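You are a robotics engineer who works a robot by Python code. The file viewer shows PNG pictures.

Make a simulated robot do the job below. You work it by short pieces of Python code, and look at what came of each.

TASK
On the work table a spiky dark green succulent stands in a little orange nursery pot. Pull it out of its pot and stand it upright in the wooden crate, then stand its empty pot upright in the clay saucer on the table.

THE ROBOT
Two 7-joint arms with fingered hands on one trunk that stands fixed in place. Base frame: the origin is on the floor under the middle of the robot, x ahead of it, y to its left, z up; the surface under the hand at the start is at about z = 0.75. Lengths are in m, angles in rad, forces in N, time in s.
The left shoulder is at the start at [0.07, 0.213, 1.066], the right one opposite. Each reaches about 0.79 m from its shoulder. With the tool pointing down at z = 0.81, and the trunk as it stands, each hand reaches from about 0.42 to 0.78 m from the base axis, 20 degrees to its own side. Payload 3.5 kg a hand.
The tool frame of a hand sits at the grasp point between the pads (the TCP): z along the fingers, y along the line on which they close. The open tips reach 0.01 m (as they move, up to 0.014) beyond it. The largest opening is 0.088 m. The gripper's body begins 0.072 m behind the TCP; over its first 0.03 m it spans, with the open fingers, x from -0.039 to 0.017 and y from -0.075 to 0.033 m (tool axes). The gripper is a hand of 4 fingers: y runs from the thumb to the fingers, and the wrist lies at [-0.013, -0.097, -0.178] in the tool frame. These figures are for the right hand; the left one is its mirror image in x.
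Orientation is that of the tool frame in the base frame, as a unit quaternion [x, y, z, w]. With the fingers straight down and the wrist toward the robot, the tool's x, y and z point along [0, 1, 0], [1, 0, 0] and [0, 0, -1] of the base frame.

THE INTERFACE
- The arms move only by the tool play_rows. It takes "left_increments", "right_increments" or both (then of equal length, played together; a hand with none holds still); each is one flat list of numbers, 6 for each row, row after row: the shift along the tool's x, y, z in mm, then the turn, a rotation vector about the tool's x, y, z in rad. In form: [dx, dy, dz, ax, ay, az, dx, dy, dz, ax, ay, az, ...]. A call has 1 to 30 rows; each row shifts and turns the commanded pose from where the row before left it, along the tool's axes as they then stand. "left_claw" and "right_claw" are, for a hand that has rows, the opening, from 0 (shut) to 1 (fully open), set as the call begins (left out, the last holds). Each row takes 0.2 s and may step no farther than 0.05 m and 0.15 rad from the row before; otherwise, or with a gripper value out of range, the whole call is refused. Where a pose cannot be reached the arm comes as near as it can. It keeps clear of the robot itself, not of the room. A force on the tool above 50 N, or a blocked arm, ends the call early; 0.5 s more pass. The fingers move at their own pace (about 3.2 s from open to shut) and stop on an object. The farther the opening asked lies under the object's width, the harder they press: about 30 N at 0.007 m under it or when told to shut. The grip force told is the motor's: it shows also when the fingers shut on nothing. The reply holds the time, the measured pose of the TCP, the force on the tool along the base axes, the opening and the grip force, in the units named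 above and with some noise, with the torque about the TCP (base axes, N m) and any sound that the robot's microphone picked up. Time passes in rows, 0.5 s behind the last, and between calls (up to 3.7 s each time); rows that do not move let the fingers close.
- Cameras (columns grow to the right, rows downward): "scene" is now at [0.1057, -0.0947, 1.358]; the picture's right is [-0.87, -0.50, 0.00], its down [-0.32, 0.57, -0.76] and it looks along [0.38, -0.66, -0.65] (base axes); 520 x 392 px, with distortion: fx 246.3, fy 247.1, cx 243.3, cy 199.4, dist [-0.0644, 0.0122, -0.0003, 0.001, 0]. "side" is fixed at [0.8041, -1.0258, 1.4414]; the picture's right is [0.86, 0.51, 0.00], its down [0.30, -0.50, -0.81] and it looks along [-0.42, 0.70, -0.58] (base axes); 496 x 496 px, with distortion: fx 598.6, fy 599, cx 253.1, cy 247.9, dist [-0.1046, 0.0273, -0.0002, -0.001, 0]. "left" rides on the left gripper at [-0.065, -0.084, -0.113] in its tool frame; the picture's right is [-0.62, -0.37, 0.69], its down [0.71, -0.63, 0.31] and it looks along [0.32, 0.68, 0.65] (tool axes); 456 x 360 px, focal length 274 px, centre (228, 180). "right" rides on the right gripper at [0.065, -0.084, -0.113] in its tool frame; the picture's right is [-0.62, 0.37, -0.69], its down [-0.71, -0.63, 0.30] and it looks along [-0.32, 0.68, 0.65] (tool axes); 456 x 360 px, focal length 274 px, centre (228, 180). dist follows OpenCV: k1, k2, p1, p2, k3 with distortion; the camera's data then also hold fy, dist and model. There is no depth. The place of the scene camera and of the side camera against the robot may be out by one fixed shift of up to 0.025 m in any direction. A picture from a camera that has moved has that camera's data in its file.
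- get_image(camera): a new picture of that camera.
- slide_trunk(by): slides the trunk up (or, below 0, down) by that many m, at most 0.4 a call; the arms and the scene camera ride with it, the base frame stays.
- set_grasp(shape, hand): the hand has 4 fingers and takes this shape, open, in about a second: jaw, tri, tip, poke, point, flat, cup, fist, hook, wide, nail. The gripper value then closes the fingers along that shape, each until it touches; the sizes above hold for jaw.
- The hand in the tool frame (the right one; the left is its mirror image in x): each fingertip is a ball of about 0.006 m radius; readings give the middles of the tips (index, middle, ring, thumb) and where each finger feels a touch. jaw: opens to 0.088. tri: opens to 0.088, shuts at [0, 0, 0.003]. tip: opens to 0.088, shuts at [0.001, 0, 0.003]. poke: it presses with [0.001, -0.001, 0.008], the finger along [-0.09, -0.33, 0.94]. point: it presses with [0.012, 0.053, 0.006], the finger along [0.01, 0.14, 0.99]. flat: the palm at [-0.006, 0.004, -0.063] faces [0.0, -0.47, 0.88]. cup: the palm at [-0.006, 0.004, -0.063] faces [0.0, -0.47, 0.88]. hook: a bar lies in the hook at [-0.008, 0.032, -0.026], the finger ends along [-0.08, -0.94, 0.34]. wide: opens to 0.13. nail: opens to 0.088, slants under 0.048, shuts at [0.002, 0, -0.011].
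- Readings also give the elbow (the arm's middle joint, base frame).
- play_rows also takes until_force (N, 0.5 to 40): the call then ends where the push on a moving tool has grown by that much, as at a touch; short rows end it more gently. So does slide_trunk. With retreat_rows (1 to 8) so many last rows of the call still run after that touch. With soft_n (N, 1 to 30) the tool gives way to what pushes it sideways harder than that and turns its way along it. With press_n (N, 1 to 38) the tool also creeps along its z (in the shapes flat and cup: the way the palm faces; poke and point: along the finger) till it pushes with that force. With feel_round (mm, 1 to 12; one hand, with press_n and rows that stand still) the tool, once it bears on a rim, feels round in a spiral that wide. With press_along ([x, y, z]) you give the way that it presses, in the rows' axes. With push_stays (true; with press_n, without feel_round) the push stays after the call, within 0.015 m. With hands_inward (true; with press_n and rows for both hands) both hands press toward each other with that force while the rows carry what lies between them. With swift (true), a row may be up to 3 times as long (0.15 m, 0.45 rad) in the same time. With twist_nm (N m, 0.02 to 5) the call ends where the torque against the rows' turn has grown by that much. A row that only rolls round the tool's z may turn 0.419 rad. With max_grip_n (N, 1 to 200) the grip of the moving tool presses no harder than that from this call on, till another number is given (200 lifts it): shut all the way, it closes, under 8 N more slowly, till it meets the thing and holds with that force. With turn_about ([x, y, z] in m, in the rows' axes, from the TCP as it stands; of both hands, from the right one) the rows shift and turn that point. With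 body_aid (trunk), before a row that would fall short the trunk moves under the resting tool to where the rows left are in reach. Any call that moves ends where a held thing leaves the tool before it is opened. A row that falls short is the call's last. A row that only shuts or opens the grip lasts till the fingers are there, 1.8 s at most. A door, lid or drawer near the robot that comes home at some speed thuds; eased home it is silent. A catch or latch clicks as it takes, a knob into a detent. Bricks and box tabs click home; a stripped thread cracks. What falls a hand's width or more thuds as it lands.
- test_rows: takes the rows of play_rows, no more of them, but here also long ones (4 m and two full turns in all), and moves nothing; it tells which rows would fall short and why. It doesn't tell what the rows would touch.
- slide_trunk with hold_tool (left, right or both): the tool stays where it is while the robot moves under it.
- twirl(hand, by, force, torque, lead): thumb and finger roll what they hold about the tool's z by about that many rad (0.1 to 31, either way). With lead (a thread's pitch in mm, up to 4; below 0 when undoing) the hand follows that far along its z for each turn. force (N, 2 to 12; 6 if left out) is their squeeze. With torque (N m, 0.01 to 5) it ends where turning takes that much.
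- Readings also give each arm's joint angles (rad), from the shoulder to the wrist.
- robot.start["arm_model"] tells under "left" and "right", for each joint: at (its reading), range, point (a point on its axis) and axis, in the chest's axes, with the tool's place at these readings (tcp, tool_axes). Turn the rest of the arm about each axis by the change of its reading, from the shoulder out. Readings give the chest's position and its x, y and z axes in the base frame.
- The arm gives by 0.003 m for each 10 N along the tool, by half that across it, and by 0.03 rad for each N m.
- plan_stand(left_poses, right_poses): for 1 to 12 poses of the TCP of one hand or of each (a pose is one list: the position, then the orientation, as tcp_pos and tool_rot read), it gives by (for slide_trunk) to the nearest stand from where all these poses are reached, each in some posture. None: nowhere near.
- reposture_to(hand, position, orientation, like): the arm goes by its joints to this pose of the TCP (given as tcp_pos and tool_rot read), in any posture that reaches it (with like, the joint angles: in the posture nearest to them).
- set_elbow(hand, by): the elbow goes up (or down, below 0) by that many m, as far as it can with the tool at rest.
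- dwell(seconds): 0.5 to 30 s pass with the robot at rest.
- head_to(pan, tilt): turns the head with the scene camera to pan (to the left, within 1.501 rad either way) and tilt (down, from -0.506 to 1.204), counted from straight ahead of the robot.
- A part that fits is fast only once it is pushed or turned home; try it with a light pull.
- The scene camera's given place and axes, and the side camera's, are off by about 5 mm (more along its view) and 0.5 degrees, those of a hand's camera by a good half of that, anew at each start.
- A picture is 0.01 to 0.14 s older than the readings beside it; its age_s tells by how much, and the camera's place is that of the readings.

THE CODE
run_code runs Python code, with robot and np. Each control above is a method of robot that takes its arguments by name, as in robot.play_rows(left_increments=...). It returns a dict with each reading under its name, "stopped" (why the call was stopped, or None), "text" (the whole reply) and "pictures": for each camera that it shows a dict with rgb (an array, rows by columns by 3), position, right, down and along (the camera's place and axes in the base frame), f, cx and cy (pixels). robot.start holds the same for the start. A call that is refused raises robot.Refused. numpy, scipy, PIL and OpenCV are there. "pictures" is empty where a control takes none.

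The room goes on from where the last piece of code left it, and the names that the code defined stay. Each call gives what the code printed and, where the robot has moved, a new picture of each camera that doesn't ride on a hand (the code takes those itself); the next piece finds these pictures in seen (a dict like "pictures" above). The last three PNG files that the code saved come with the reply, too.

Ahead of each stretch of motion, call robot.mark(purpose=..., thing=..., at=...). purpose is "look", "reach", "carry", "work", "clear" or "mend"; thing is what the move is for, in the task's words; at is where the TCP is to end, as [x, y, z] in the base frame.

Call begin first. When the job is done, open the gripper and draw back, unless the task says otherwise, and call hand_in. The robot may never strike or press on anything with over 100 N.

Request:
begin()

```text
The code runs in /workdir/runs/start0.
clock: 0.0
left_tcp_pos: [0.5072, -0.0834, 1.086]
left_tool_rot: [0.707, 0.707, 0.0, -0.001]
left_contact_force: [-0.8, 0.2, 0.1]
left_wrist_torque: [0.0, 0.04, 0.03]
left_finger_gap: 0.0876
left_finger_force: 0.1
left_shape: jaw
left_fingertips: [[-0.0049, 0.0493, 0.0017], [0.009, 0.0504, 0.0034], [0.0232, 0.0499, -0.0003], [0.0004, -0.0499, 0.0005]]
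left_joint angles: [2.616, -0.239, 1.021, 1.272, 1.049, -0.553, -0.021]
left_elbow: [0.2214, 0.1205, 1.3002]
right_tcp_pos: [0.3232, -0.4601, 1.0481]
right_tool_rot: [0.708, 0.707, 0.0, 0.0]
right_contact_force: [-0.8, -0.7, 0.7]
right_wrist_torque: [0.01, 0.01, 0.0]
right_finger_gap: 0.0877
right_finger_force: 0.1
right_shape: jaw
right_fingertips: [[0.0047, 0.049, 0.0021], [-0.0088, 0.05, 0.0031], [-0.0233, 0.0498, 0.0006], [0.0001, -0.0501, 0.0009]]
right_joint angles: [2.894, 0.021, -1.395, 2.063, -1.061, -0.501, -0.585]
right_elbow: [0.1476, -0.2484, 1.3505]
trunk travel left (down, up): [-0.629, 0.211]
chest position: [0.0032, -0.0033, 1.0661]
chest axes: [[1.0, 0.0002, -0.0022], [-0.0002, 1.0, 0.0017], [0.0022, -0.0017, 1.0]]
head pan, tilt: [-1.052, 0.707]
at 0 s; pictures: scene, side
```

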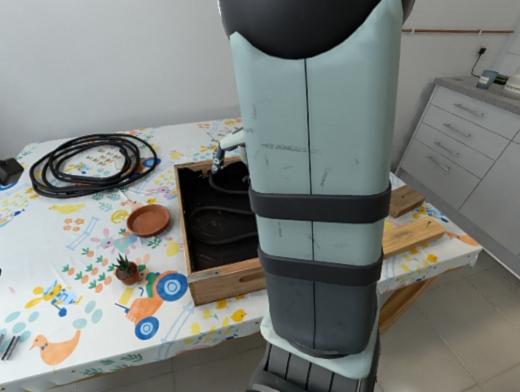

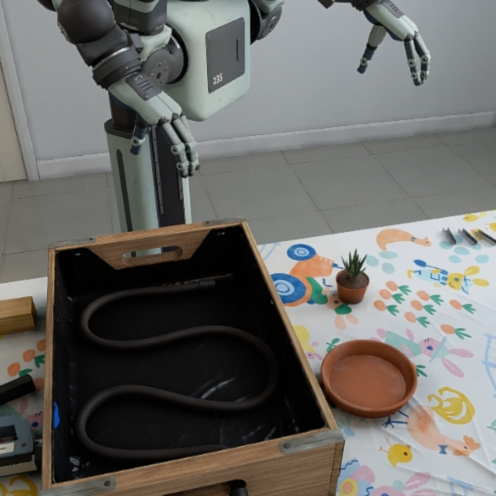

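```python
import cv2, json
from PIL import Image
print(robot.start.keys())
P=robot.start['pictures']
for k,p in P.items():
    print(k,{a:b for a,b in p.items() if a!='rgb'})
print(robot.start['arm_model'])
def save(rgb,name,box=None,s=3):
    im=Image.fromarray(np.asarray(rgb).astype(np.uint8))
    if box: im=im.crop(box)
    im=im.resize((int(im.width*s),int(im.height*s)),Image.BICUBIC)
    im.save(name)
save(P['side']['rgb'],'a.png',(300,230,440,430),6)
save(P['scene']['rgb'],'b.png',(90,190,200,300),8)
r=robot.get_image(camera='left')
print(r.keys(), r['text'])
pl=r['pictures']['left']
save(pl['rgb'],'c.png',None,2)
```

```text
dict_keys(['stopped', 'text', 'clock', 'left_tcp_pos', 'left_tool_rot', 'left_contact_force', 'left_wrist_torque', 'left_finger_gap', 'left_finger_force', 'left_shape', 'left_fingertips', 'left_joint angles', 'left_elbow', 'right_tcp_pos', 'right_tool_rot', 'right_contact_force', 'right_wrist_torque', 'right_finger_gap', 'right_finger_force', 'right_shape', 'right_fingertips', 'right_joint angles', 'right_elbow', 'trunk travel left (down, up)', 'chest position', 'chest axes', 'head pan, tilt', 'pictures', 'arm_model'])
scene {'position': array([ 0.1057, -0.0947,  1.358 ]), 'right': array([-0.8685, -0.4956,  0.001 ]), 'down': array([-0.3235,  0.5653, -0.7588]), 'along': array([ 0.3755, -0.6594, -0.6514]), 'f': 246.3, 'cx': 243.3, 'cy': 199.4, 'fy': 247.1, 'dist': array([-0.0644,  0.0122, -0.0003,  0.001 ,  0.    ]), 'model': 'radial', 'age_s': 0.113}
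right {'position': array([ 0.2381, -0.3948,  1.1603]), 'right': array([ 0.3679, -0.6202,  0.6928]), 'down': array([-0.6306, -0.7139, -0.3044]), 'along': array([ 0.6834, -0.3248, -0.6538]), 'f': 274.3, 'cx': 228.0, 'cy': 180.0, 'age_s': 0.133}
left {'position': array([ 0.4218, -0.1497,  1.1997]), 'right': array([-0.3678, -0.6209, -0.6923]), 'down': array([-0.6318,  0.7131, -0.3038]), 'along': array([ 0.6823,  0.3256, -0.6546]), 'f': 274.3, 'cx': 228.0, 'cy': 180.0, 'age_s': 0.118}
side {'position': array([ 0.8041, -1.0258,  1.4414]), 'right': array([0.8594, 0.5114, 0.    ]), 'down': array([ 0.2983, -0.5013, -0.8122]), 'along': array([-0.4153,  0.698 , -0.5834]), 'f': 598.6, 'cx': 253.1, 'cy': 247.9, 'fy': 599.0, 'dist': array([-0.1046,  0.0273, -0.0002, -0.001 ,  0.    ]), 'model': 'radial', 'age_s': 0.122}
{'left': {'at': [2.61712, -0.23859, 1.02137, 1.27235, 1.04929, -0.55362, -0.02007], 'range': [[-1.15192, 2.96706], [-0.40143, 2.56563], [-2.56563, 2.56563], [0.03491, 2.51327], [-1.46608, 1.46608], [-2.00713, 2.00713], [-3.00197, 3.00197]], 'point': [[0.0677, 0.1472, 0.0001], [0.0677, 0.2147, -0.0001], [0.1106, 0.1939, 0.0745], [0.2209, 0.1214, 0.236], [0.3375, -0.069, 0.226], [0.4049, -0.0683, 0.2], [0.4382, -0.0684, 0.1562]], 'axis': [[0.0, -1.0, 0.0017], [-0.8667, 0.0009, 0.4989], [-0.4848, 0.2349, -0.8425], [0.8007, 0.5069, -0.3194], [0.3598, 0.0193, 0.9328], [0.0164, -0.9998, 0.0144], [-0.6044, 0.0015, 0.7967]], 'slides': [False, False, False, False, False, False, False], 'tcp': [0.5024, -0.0812, 0.0225], 'tool_axes': [[-0.0004, 1.0, -0.0022], [1.0, 0.0004, 0.0032], [0.0032, -0.0022, -1.0]]}, 'right': {'at': [2.89428, 0.02059, -1.39417, 2.06263, -1.06133, -0.50126, -0.58416], 'range': [[-1.15192, 2.96706], [-0.40143, 2.56563], [-2.56563, 2.56563], [0.03491, 2.51327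], [-1.46608, 1.46608], [-2.00713, 2.00713], [-3.00197, 3.00197]], 'point': [[0.0677, -0.1436, 0.0006], [0.0677, -0.2111, 0.0007], [0.0892, -0.2127, 0.0865], [0.1441, -0.2451, 0.2851], [0.1595, -0.4493, 0.1957], [0.2209, -0.4686, 0.1628], [0.2542, -0.4687, 0.119]], 'axis': [[0.0, -1.0, 0.0017], [0.9701, -0.0004, -0.2428], [0.2427, -0.0189, 0.9699], [0.9559, 0.1752, -0.2358], [-0.2921, 0.4815, -0.8264], [-0.4389, -0.8352, -0.3315], [0.6049, -0.0018, -0.7963]], 'slides': [False, False, False, False, False, False, False], 'tcp': [0.3185, -0.4564, -0.0147], 'tool_axes': [[-0.0004, 1.0, -0.0026], [1.0, 0.0004, 0.0038], [0.0038, -0.0026, -1.0]]}}
dict_keys(['stopped', 'text', 'taken', 'pictures']) taken
at 0 s; pictures: a.png, b.png, c.png
```

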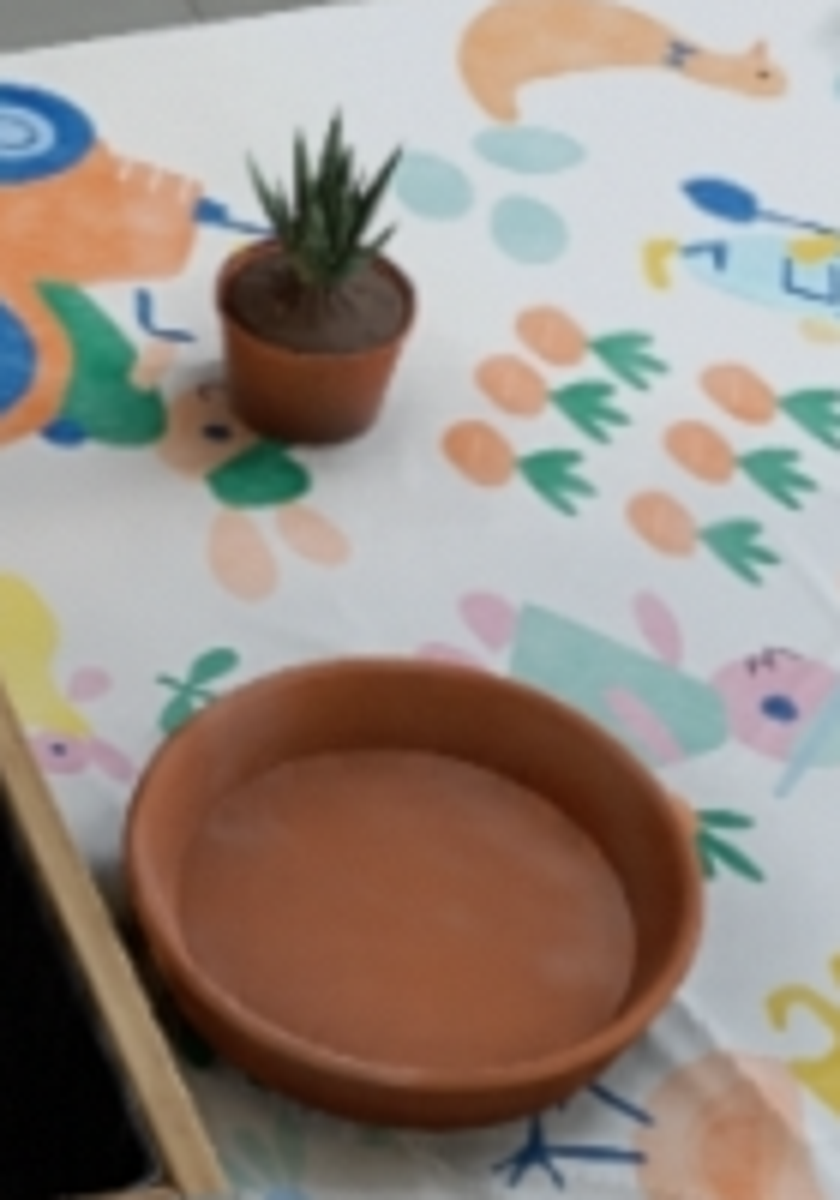

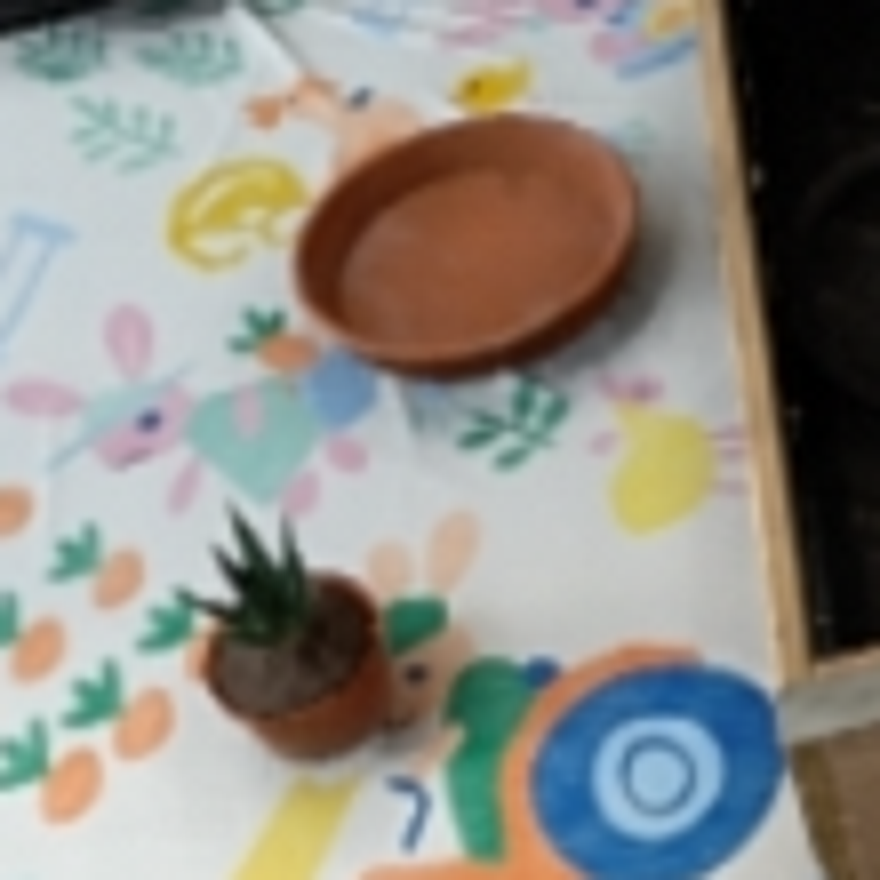

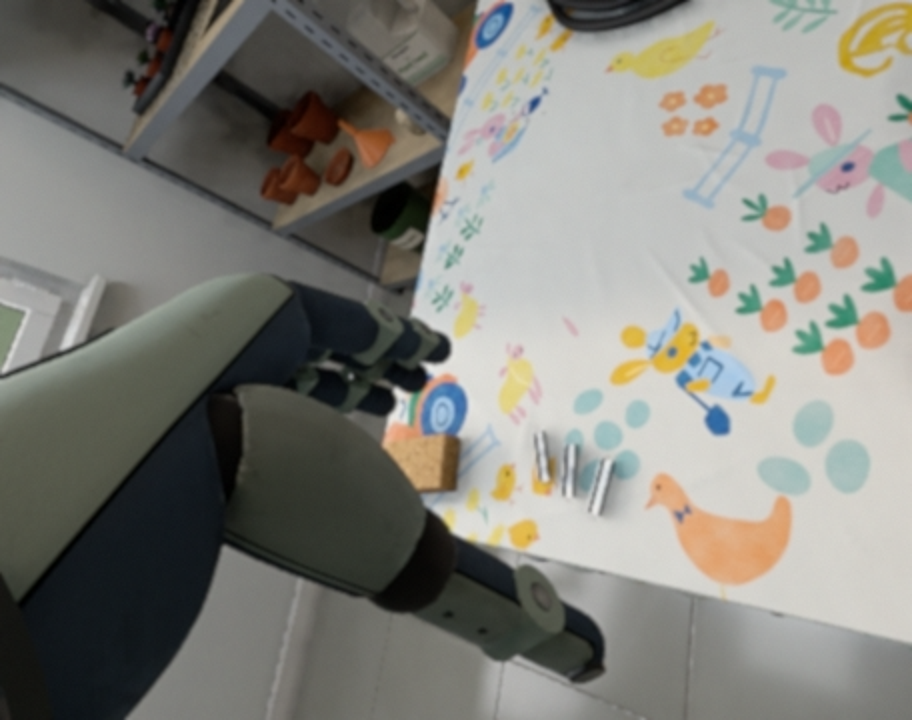

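```python
from scipy.spatial.transform import Rotation as Rot
def Kd(p):
    K=np.array([[p['f'],0,p['cx']],[0,p.get('fy',p['f']),p['cy']],[0,0,1.]])
    return K,np.array(p.get('dist',np.zeros(5)),float)
def Rc(p): return np.array([p['right'],p['down'],p['along']],float)
def ray(p,uv):
    K,d=Kd(p)
    n=cv2.undistortPointsIter(np.array([[uv]],float),K,d,None,None,(3,100,1e-9))[0,0]
    v=Rc(p).T@np.array([n[0],n[1],1]); return np.array(p['position'],float),v/np.linalg.norm(v)
def proj(p,X):
    K,d=Kd(p); X=np.atleast_2d(np.array(X,float))
    c=(X-np.array(p['position']))@Rc(p).T
    return cv2.projectPoints(c,np.zeros(3),np.zeros(3),K,d)[0][:,0]
def onz(p,uv,z):
    o,v=ray(p,uv); return o+v*(z-o[2])/v[2]
def tri(obs):
    A=np.zeros((3,3));b=np.zeros(3);R=[]
    for p,uv in obs:
        o,v=ray(p,uv);M=np.eye(3)-np.outer(v,v);A+=M;b+=M@o;R.append((o,M))
    X=np.linalg.solve(A,b)
    return X,[round(float(np.linalg.norm(M@(X-o))),4) for o,M in R]
np.set_printoptions(precision=4,suppress=True,linewidth=160)
S=P['side'];C=P['scene']
sa=lambda x,y:(300+(x+.5)/6-.5,230+(y+.5)/6-.5)
sb=lambda x,y:(90+(x+.5)/8-.5,190+(y+.5)/8-.5)
for n,a,b in [('eye rabbit pink',sa(779,708),sb(150,420)),('eye under pot',sa(217,432),sb(417,673)),('pot rim',sa(316,297),sb(293,648)),('saucer rim',sa(414,872),sb(466,239)),('wheel',sa(12,132),sb(657,775)),('carrot',sa(477,453),sb(118,577)),('carrot',sa(550,335),sb(143,724))]:
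    print(n,*tri([(S,a),(C,b)]),onz(S,a,.75),onz(C,b,.75))
save(P['right']['rgb'],'a.png',None,2)
save(S['rgb'],'b.png',(0,200,360,496),3)
g=(255*(np.asarray(S['rgb'])/255.)**0.5)
save(g,'c.png',(0,200,360,496),3)
```

```text
eye rabbit pink [ 0.7049 -0.307   0.7692] [0.0035, 0.0035] [ 0.6999 -0.2904  0.75  ] [ 0.7287 -0.3125  0.75  ]
eye under pot [ 0.53   -0.2815  0.769 ] [0.0031, 0.0031] [ 0.5203 -0.2635  0.75  ] [ 0.5468 -0.286   0.75  ]
pot rim [ 0.5452 -0.255   0.8066] [0.0029, 0.0029] [ 0.5204 -0.1897  0.75  ] [ 0.5936 -0.27    0.75  ]
saucer rim [ 0.6487 -0.4289  0.7909] [0.0043, 0.0043] [ 0.636  -0.3955  0.75  ] [ 0.6928 -0.4512  0.75  ]
wheel [ 0.4269 -0.266   0.8193] [0.0214, 0.0214] [ 0.4001 -0.1605  0.75  ] [ 0.4458 -0.2997  0.75  ]
carrot [ 0.6139 -0.2558  0.7906] [0.0214, 0.0214] [ 0.5902 -0.2333  0.75  ] [ 0.6755 -0.2567  0.75  ]
carrot [ 0.596  -0.2126  0.7795] [0.0051, 0.0051] [ 0.5897 -0.1703  0.75  ] [ 0.6151 -0.2211  0.75  ]
at 0 s; pictures: a.png, b.png, c.png
```

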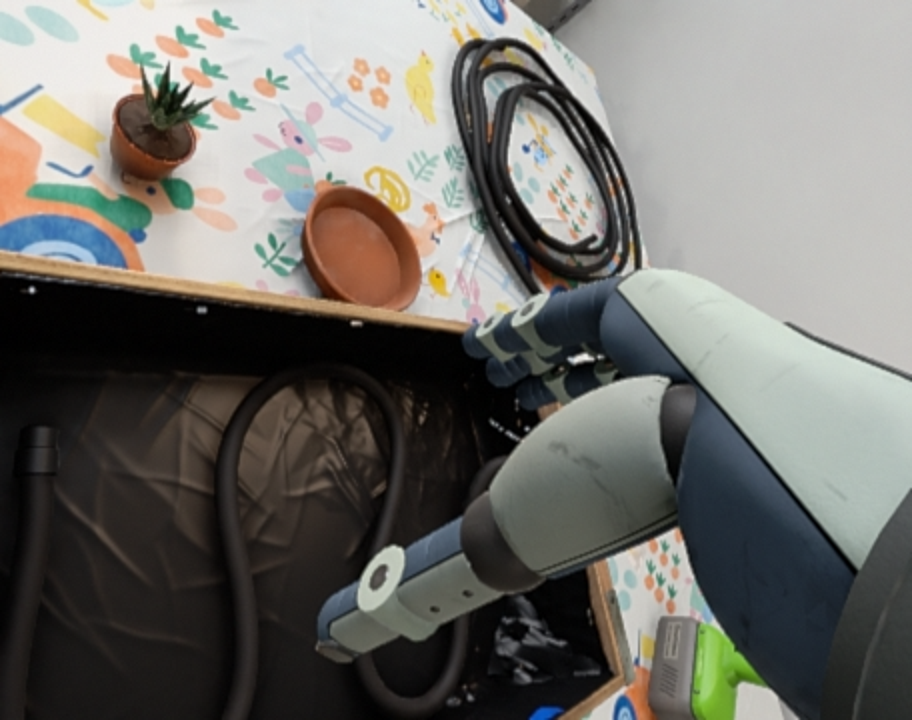

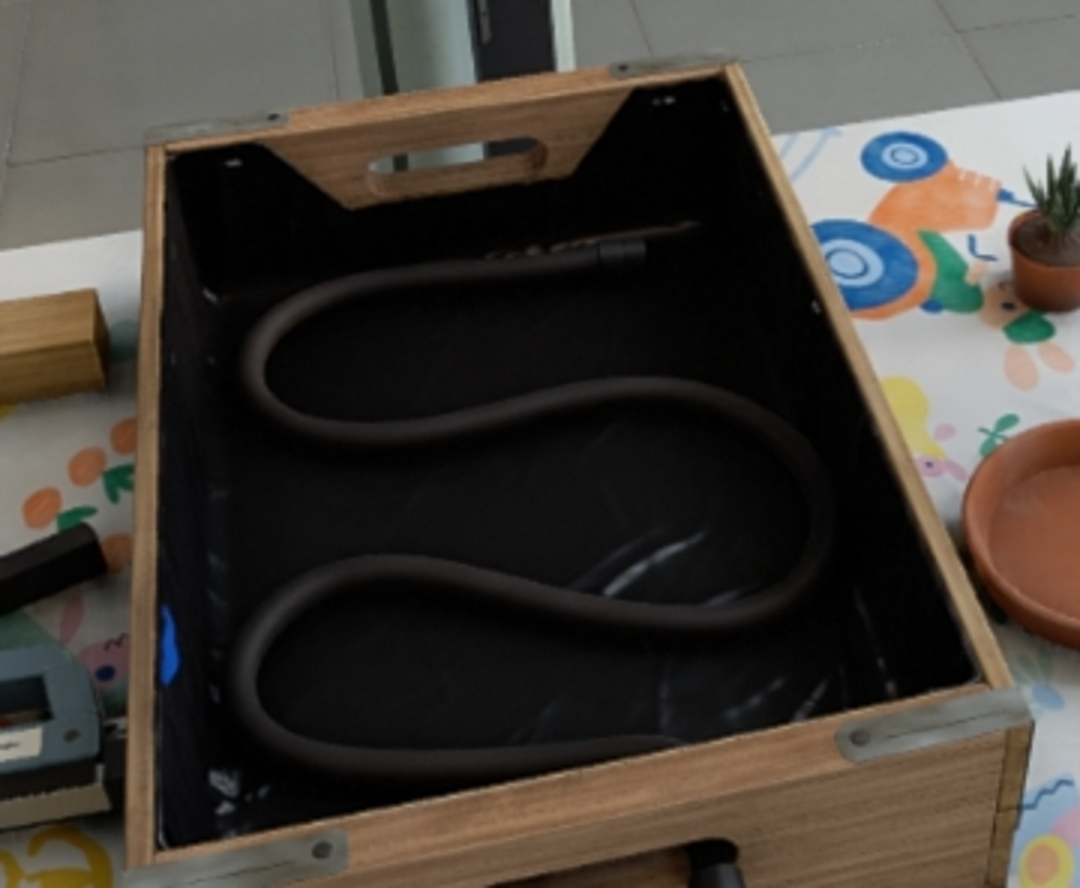

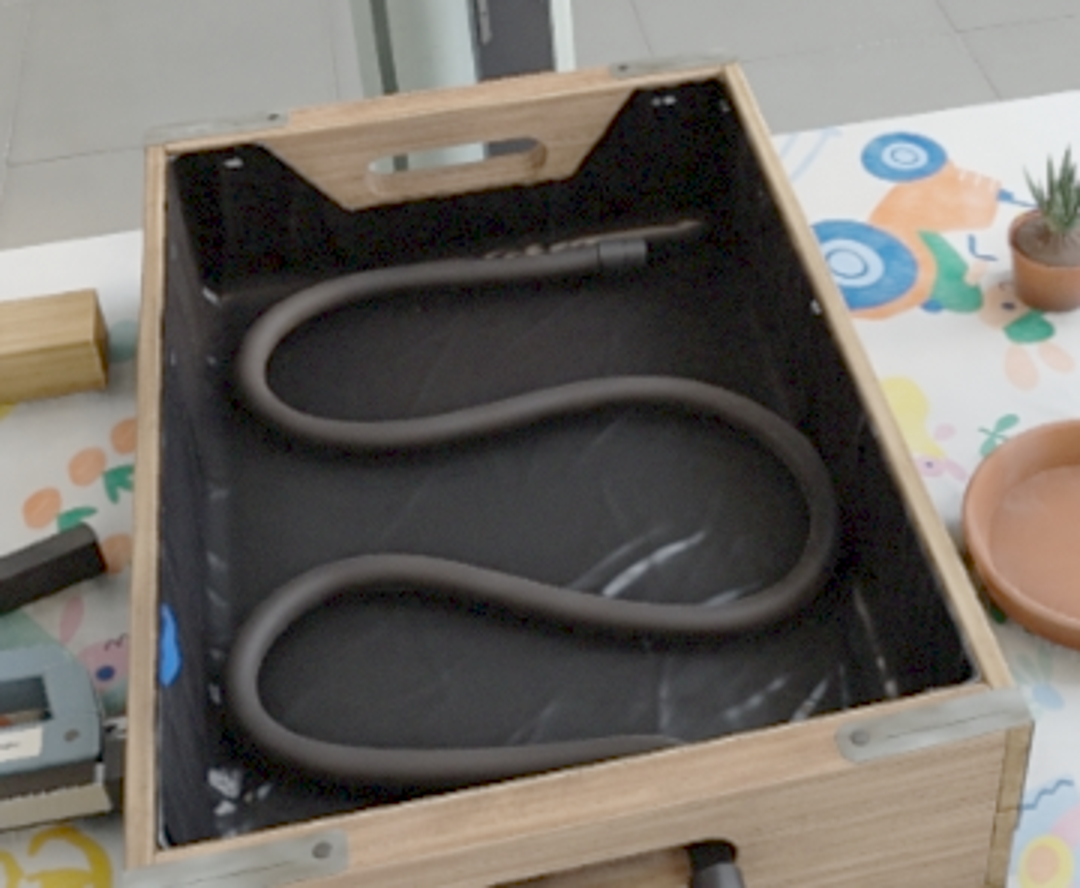

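```python
def ortho(p,z,x0=0.1,x1=0.95,y0=-0.85,y1=0.15,res=0.001):
    xs=np.arange(x1,x0,-res);ys=np.arange(y1,y0,-res)
    X,Y=np.meshgrid(xs,ys,indexing='ij')
    W=np.stack([X,Y,np.full_like(X,z)],-1).reshape(-1,3)
    c=(W-np.array(p['position']))@Rc(p).T
    K,d=Kd(p)
    x=c[:,0]/c[:,2];y=c[:,1]/c[:,2];r2=x*x+y*y
    k=1+d[0]*r2+d[1]*r2**2
    xd=x*k+2*d[2]*x*y+d[3]*(r2+2*x*x);yd=y*k+d[2]*(r2+2*y*y)+2*d[3]*x*y
    u=K[0,0]*xd+K[0,2];v=K[1,1]*yd+K[1,2]
    u[c[:,2]<0.01]=-10
    return cv2.remap(np.asarray(p['rgb']).astype(np.uint8),u.reshape(X.shape).astype(np.float32),v.reshape(X.shape).astype(np.float32),cv2.INTER_CUBIC)
O={k:ortho(P[k],.75) for k in P}
save(np.vstack([np.hstack([O['scene'],O['side']]),np.hstack([O['left'],O['right']])]),'a.png',None,0.8)
```

```text
at 0 s; pictures: a.png
```

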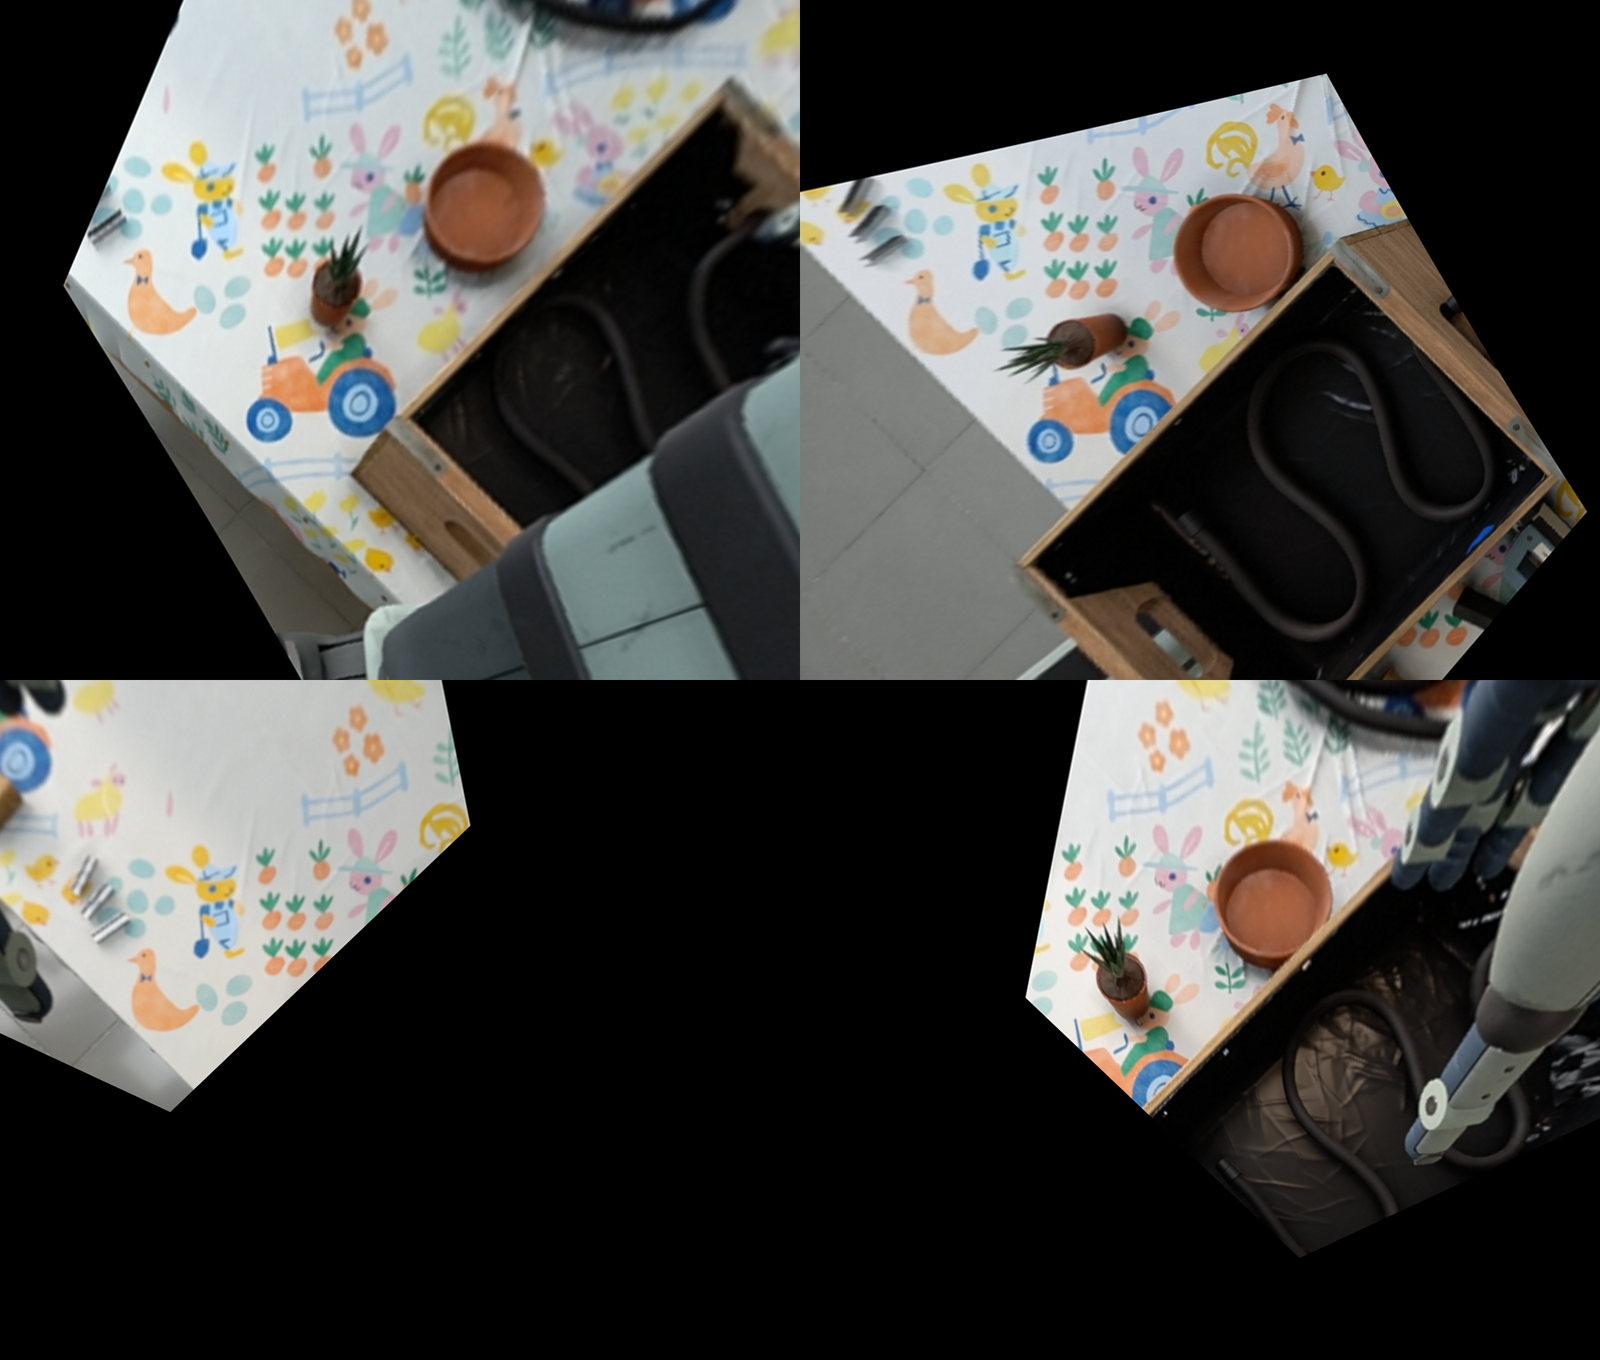

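```python
from scipy.optimize import least_squares
def o2w(r,c,z=.75): return np.array([0.95-r*0.001,0.15-c*0.001,z])
def match(A,B,r,c,h=24,s=45):
    if r-h-s<0 or c-h-s<0 or r+h+s>=A.shape[0] or c+h+s>=A.shape[1]: return None
    T=A[r-h:r+h+1,c-h:c+h+1]
    if (T.max(2)<70).mean()>0.01 or T.std((0,1)).max()<12: return None
    W=B[r-h-s:r+h+s+1,c-h-s:c+h+s+1]
    m=cv2.matchTemplate(W,T,cv2.TM_CCOEFF_NORMED)
    _,mx,_,loc=cv2.minMaxLoc(m)
    x,y=loc
    if mx<0.9 or x in(0,2*s) or y in (0,2*s): return None
    dx=0.5*(m[y,x-1]-m[y,x+1])/(m[y,x-1]-2*m[y,x]+m[y,x+1]);dy=0.5*(m[y-1,x]-m[y+1,x])/(m[y-1,x]-2*m[y,x]+m[y+1,x])
    return r+y+dy-s,c+x+dx-s,mx
M=[]
for a,b in [('left','right'),('left','scene'),('left','side'),('right','scene'),('right','side'),('side','scene')]:
    L=[]
    for r in range(70,700,20):
        for c in range(70,900,20):
            q=match(O[a],O[b],r,c)
            if q: L.append((r,c,q[0],q[1]))
    L=np.array(L);d=L[:,2:]-L[:,:2];md=np.median(d,0)
    ok=np.linalg.norm(d-md,axis=1)<10
    print(a,b,len(L),ok.sum(),md)
    for l in L[ok]:
        M.append((a,proj(P[a],o2w(l[0],l[1]))[0],b,proj(P[b],o2w(l[2],l[3]))[0]))
st=robot.start
def tips(st,h):
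    return np.array(st[h+'_tcp_pos'])+Rot.from_quat(st[h+'_tool_rot']).apply(np.array(st[h+'_fingertips']))
def draw(p,pts,name,box=None,s=3,col=(255,0,0),rad=2):
    im=Image.fromarray(np.asarray(p['rgb']).astype(np.uint8))
    if box is None: box=(0,0,im.width,im.height)
    im=im.crop(box);im=np.array(im.resize((int(im.width*s),int(im.height*s)),Image.BICUBIC))
    if len(pts):
        for u in proj(p,pts):
            if np.abs(u).max()<5000: cv2.circle(im,(int(round((u[0]-box[0]+.5)*s-.5)),int(round((u[1]-box[1]+.5)*s-.5))),rad,col,-1)
    if name: Image.fromarray(im).save(name)
    return im
draw(S,tips(st,'right'),'a.png',(110,90,220,200),8,rad=4)
draw(S,tips(st,'left'),'b.png',(340,0,450,110),8,rad=4)
save(np.hstack([draw(P['left'],tips(st,'left'),None,None,2,rad=4),draw(P['right'],tips(st,'right'),None,None,2,rad=4)]),'c.png',None,1)
```

```text
left right 81 81 [-4.982  6.914]
left scene 194 170 [-26.6486  -1.014 ]
left side 157 149 [  0.7583 -24.3196]
right scene 187 158 [-25.939   -2.2527]
right side 93 91 [  4.729  -25.1706]
side scene 244 221 [-26.7781  22.2971]
at 0 s; pictures: a.png, b.png, c.png
```

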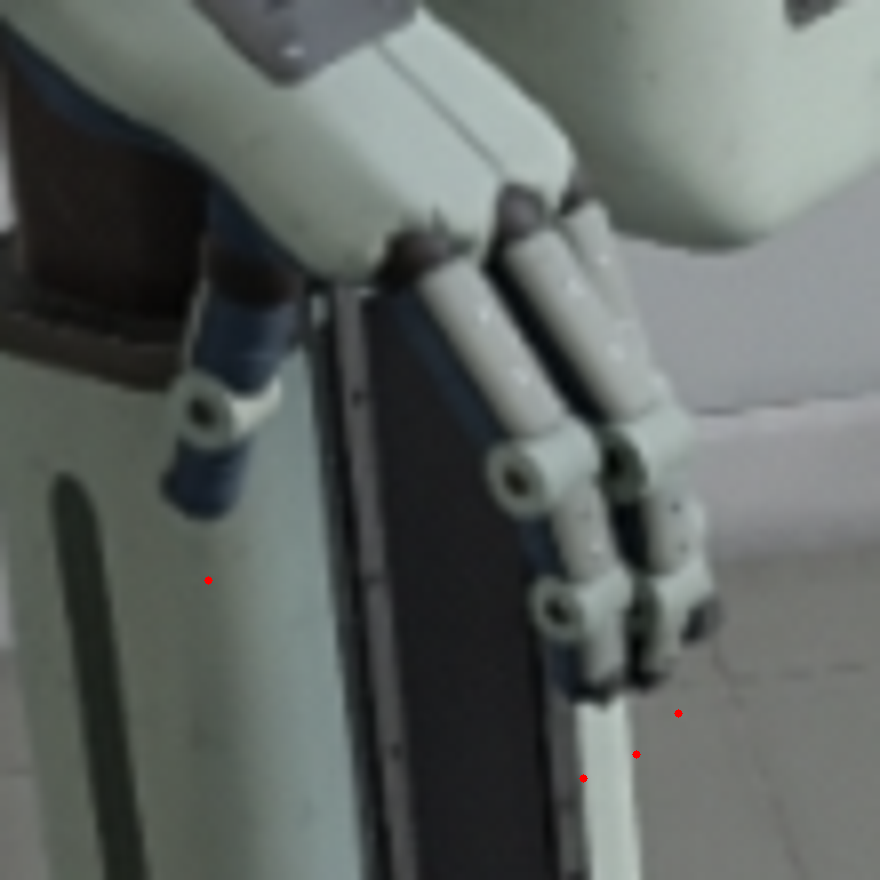

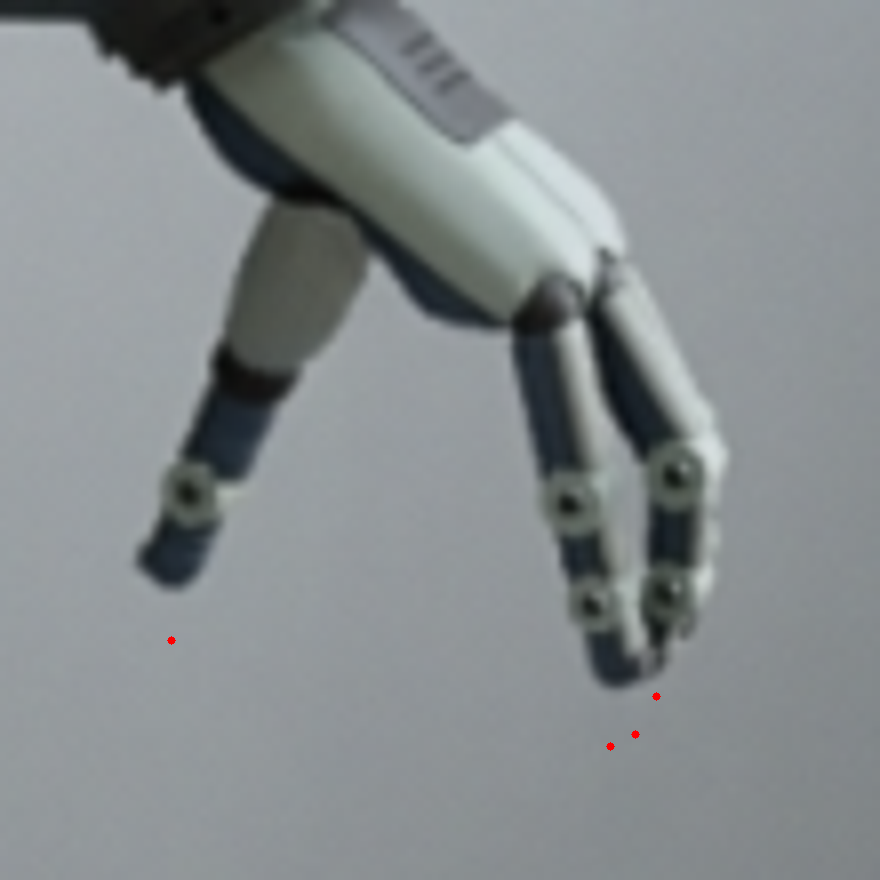

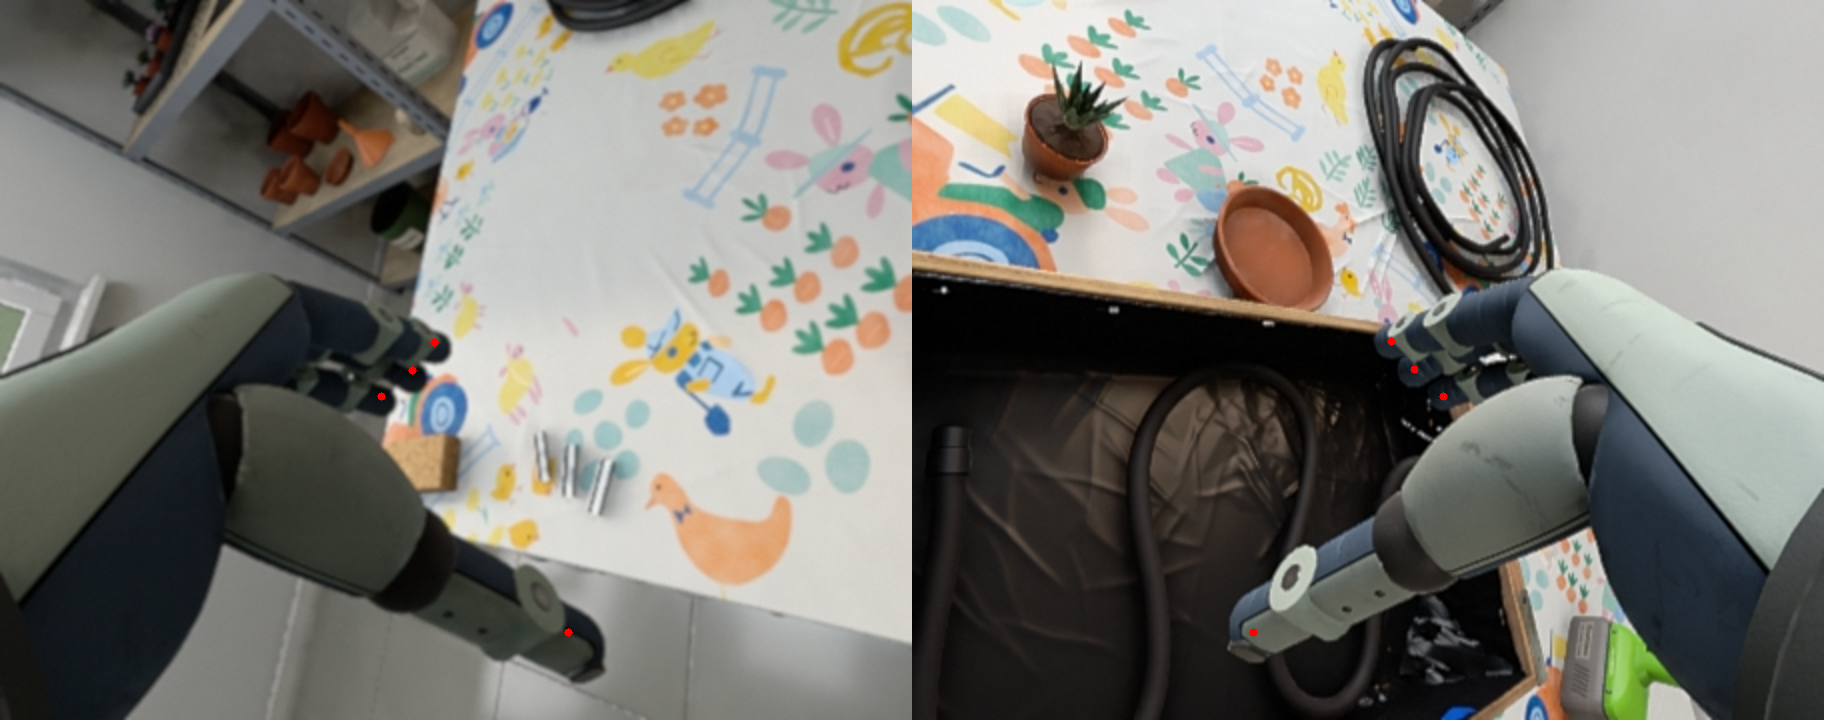

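```python
def adj(p,d,w):
    q=dict(p);R=Rot.from_rotvec(w)
    q['position']=np.array(p['position'])+d
    for k in('right','down','along'): q[k]=R.apply(np.array(p[k]))
    return q
def un(box,s): return lambda x,y:(box[0]+(x+.5)/s-.5,box[1]+(y+.5)/s-.5)
ua=un((110,90),8);ub=un((340,0),8)
TR=tips(st,'right');TL=tips(st,'left')
tipobs=[(TR[3],ua(208,490)),(TR[2],ua(587,676)),(TR[1],ua(641,655)),(TL[3],ub(174,560)),(TL[0],ub(616,660))]
names=['left','right','scene','side']
def nrm(p,uv):
    K,d=Kd(p);n=cv2.undistortPointsIter(np.array([[uv]],float),K,d,None,None,(3,100,1e-9))[0,0];return np.array([n[0],n[1],1])
NA=np.array([nrm(P[m[0]],m[1]) for m in M]);NB=np.array([nrm(P[m[2]],m[3]) for m in M])
IA=np.array([names.index(m[0]) for m in M]);IB=np.array([names.index(m[2]) for m in M])
def cams(x):
    return [adj(P[n],x[6*i:6*i+3]+(x[24:27] if i>=2 else 0),x[6*i+3:6*i+6]) for i,n in enumerate(names)]
def res(x):
    cs=cams(x);z=x[27]
    Rs=np.array([Rc(c) for c in cs]);Os=np.array([c['position'] for c in cs])
    def hit(N,I):
        v=np.einsum('nij,ni->nj',Rs[I],N);o=Os[I];return o+v*((z-o[:,2])/v[:,2])[:,None]
    e=(hit(NA,IA)-hit(NB,IB))[:,:2].ravel()/0.001
    e=np.sign(e)*np.sqrt(2*(np.sqrt(1+e*e)-1))*0.5
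    pr=[]
    for i in range(4):
        k=0.55 if i<2 else 1
        pr+=list(x[6*i:6*i+3]/(0.0035*k))+list(x[6*i+3:6*i+6]/(0.006*k))
    pr+=list(x[24:27]/0.015)+[(z-.75)/0.01]
    t=np.concatenate([(proj(cs[3],X)[0]-np.array(u))/0.8 for X,u in tipobs])
    return np.concatenate([e,pr,t])
x0=np.zeros(28);x0[27]=.75
sol=least_squares(res,x0,x_scale=0.005)
x=sol.x;print(x[:24].reshape(4,6),x[24:],np.std(sol.fun[:2*len(M)]),sol.fun[-10:])
cov=np.linalg.inv(sol.jac.T@sol.jac);print(np.sqrt(np.diag(cov))[24:])
Q=dict(zip(names,cams(x)));ZT=x[27];XC=x.copy()
O2={k:ortho(Q[k],ZT) for k in Q}
save(np.vstack([np.hstack([O2['scene'],O2['side']]),np.hstack([O2['left'],O2['right']])]),'a.png',None,0.8)
draw(Q['right'],[],'b.png',(40,20,120,100),11)
draw(Q['side'],[],'c.png',(320,240,390,310),13)
```

```text
[[ 0.0017 -0.0019 -0.0004  0.0001 -0.0059 -0.0037]
 [-0.0034  0.0011  0.0037  0.0017  0.0015  0.0003]
 [-0.0034 -0.002   0.001   0.0069  0.0063 -0.0036]
 [ 0.0034  0.0016 -0.0016 -0.0036 -0.0008  0.0009]] [-0.0004 -0.0057 -0.0112  0.7492] 0.2632018401576782 [-0.0826 -0.6483 -0.5424  0.3376 -0.5693  0.036   0.4569 -0.6044  0.3369 -0.0787]
[0.0027 0.0027 0.0027 0.0013]
at 0 s; pictures: a.png, b.png, c.png
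```

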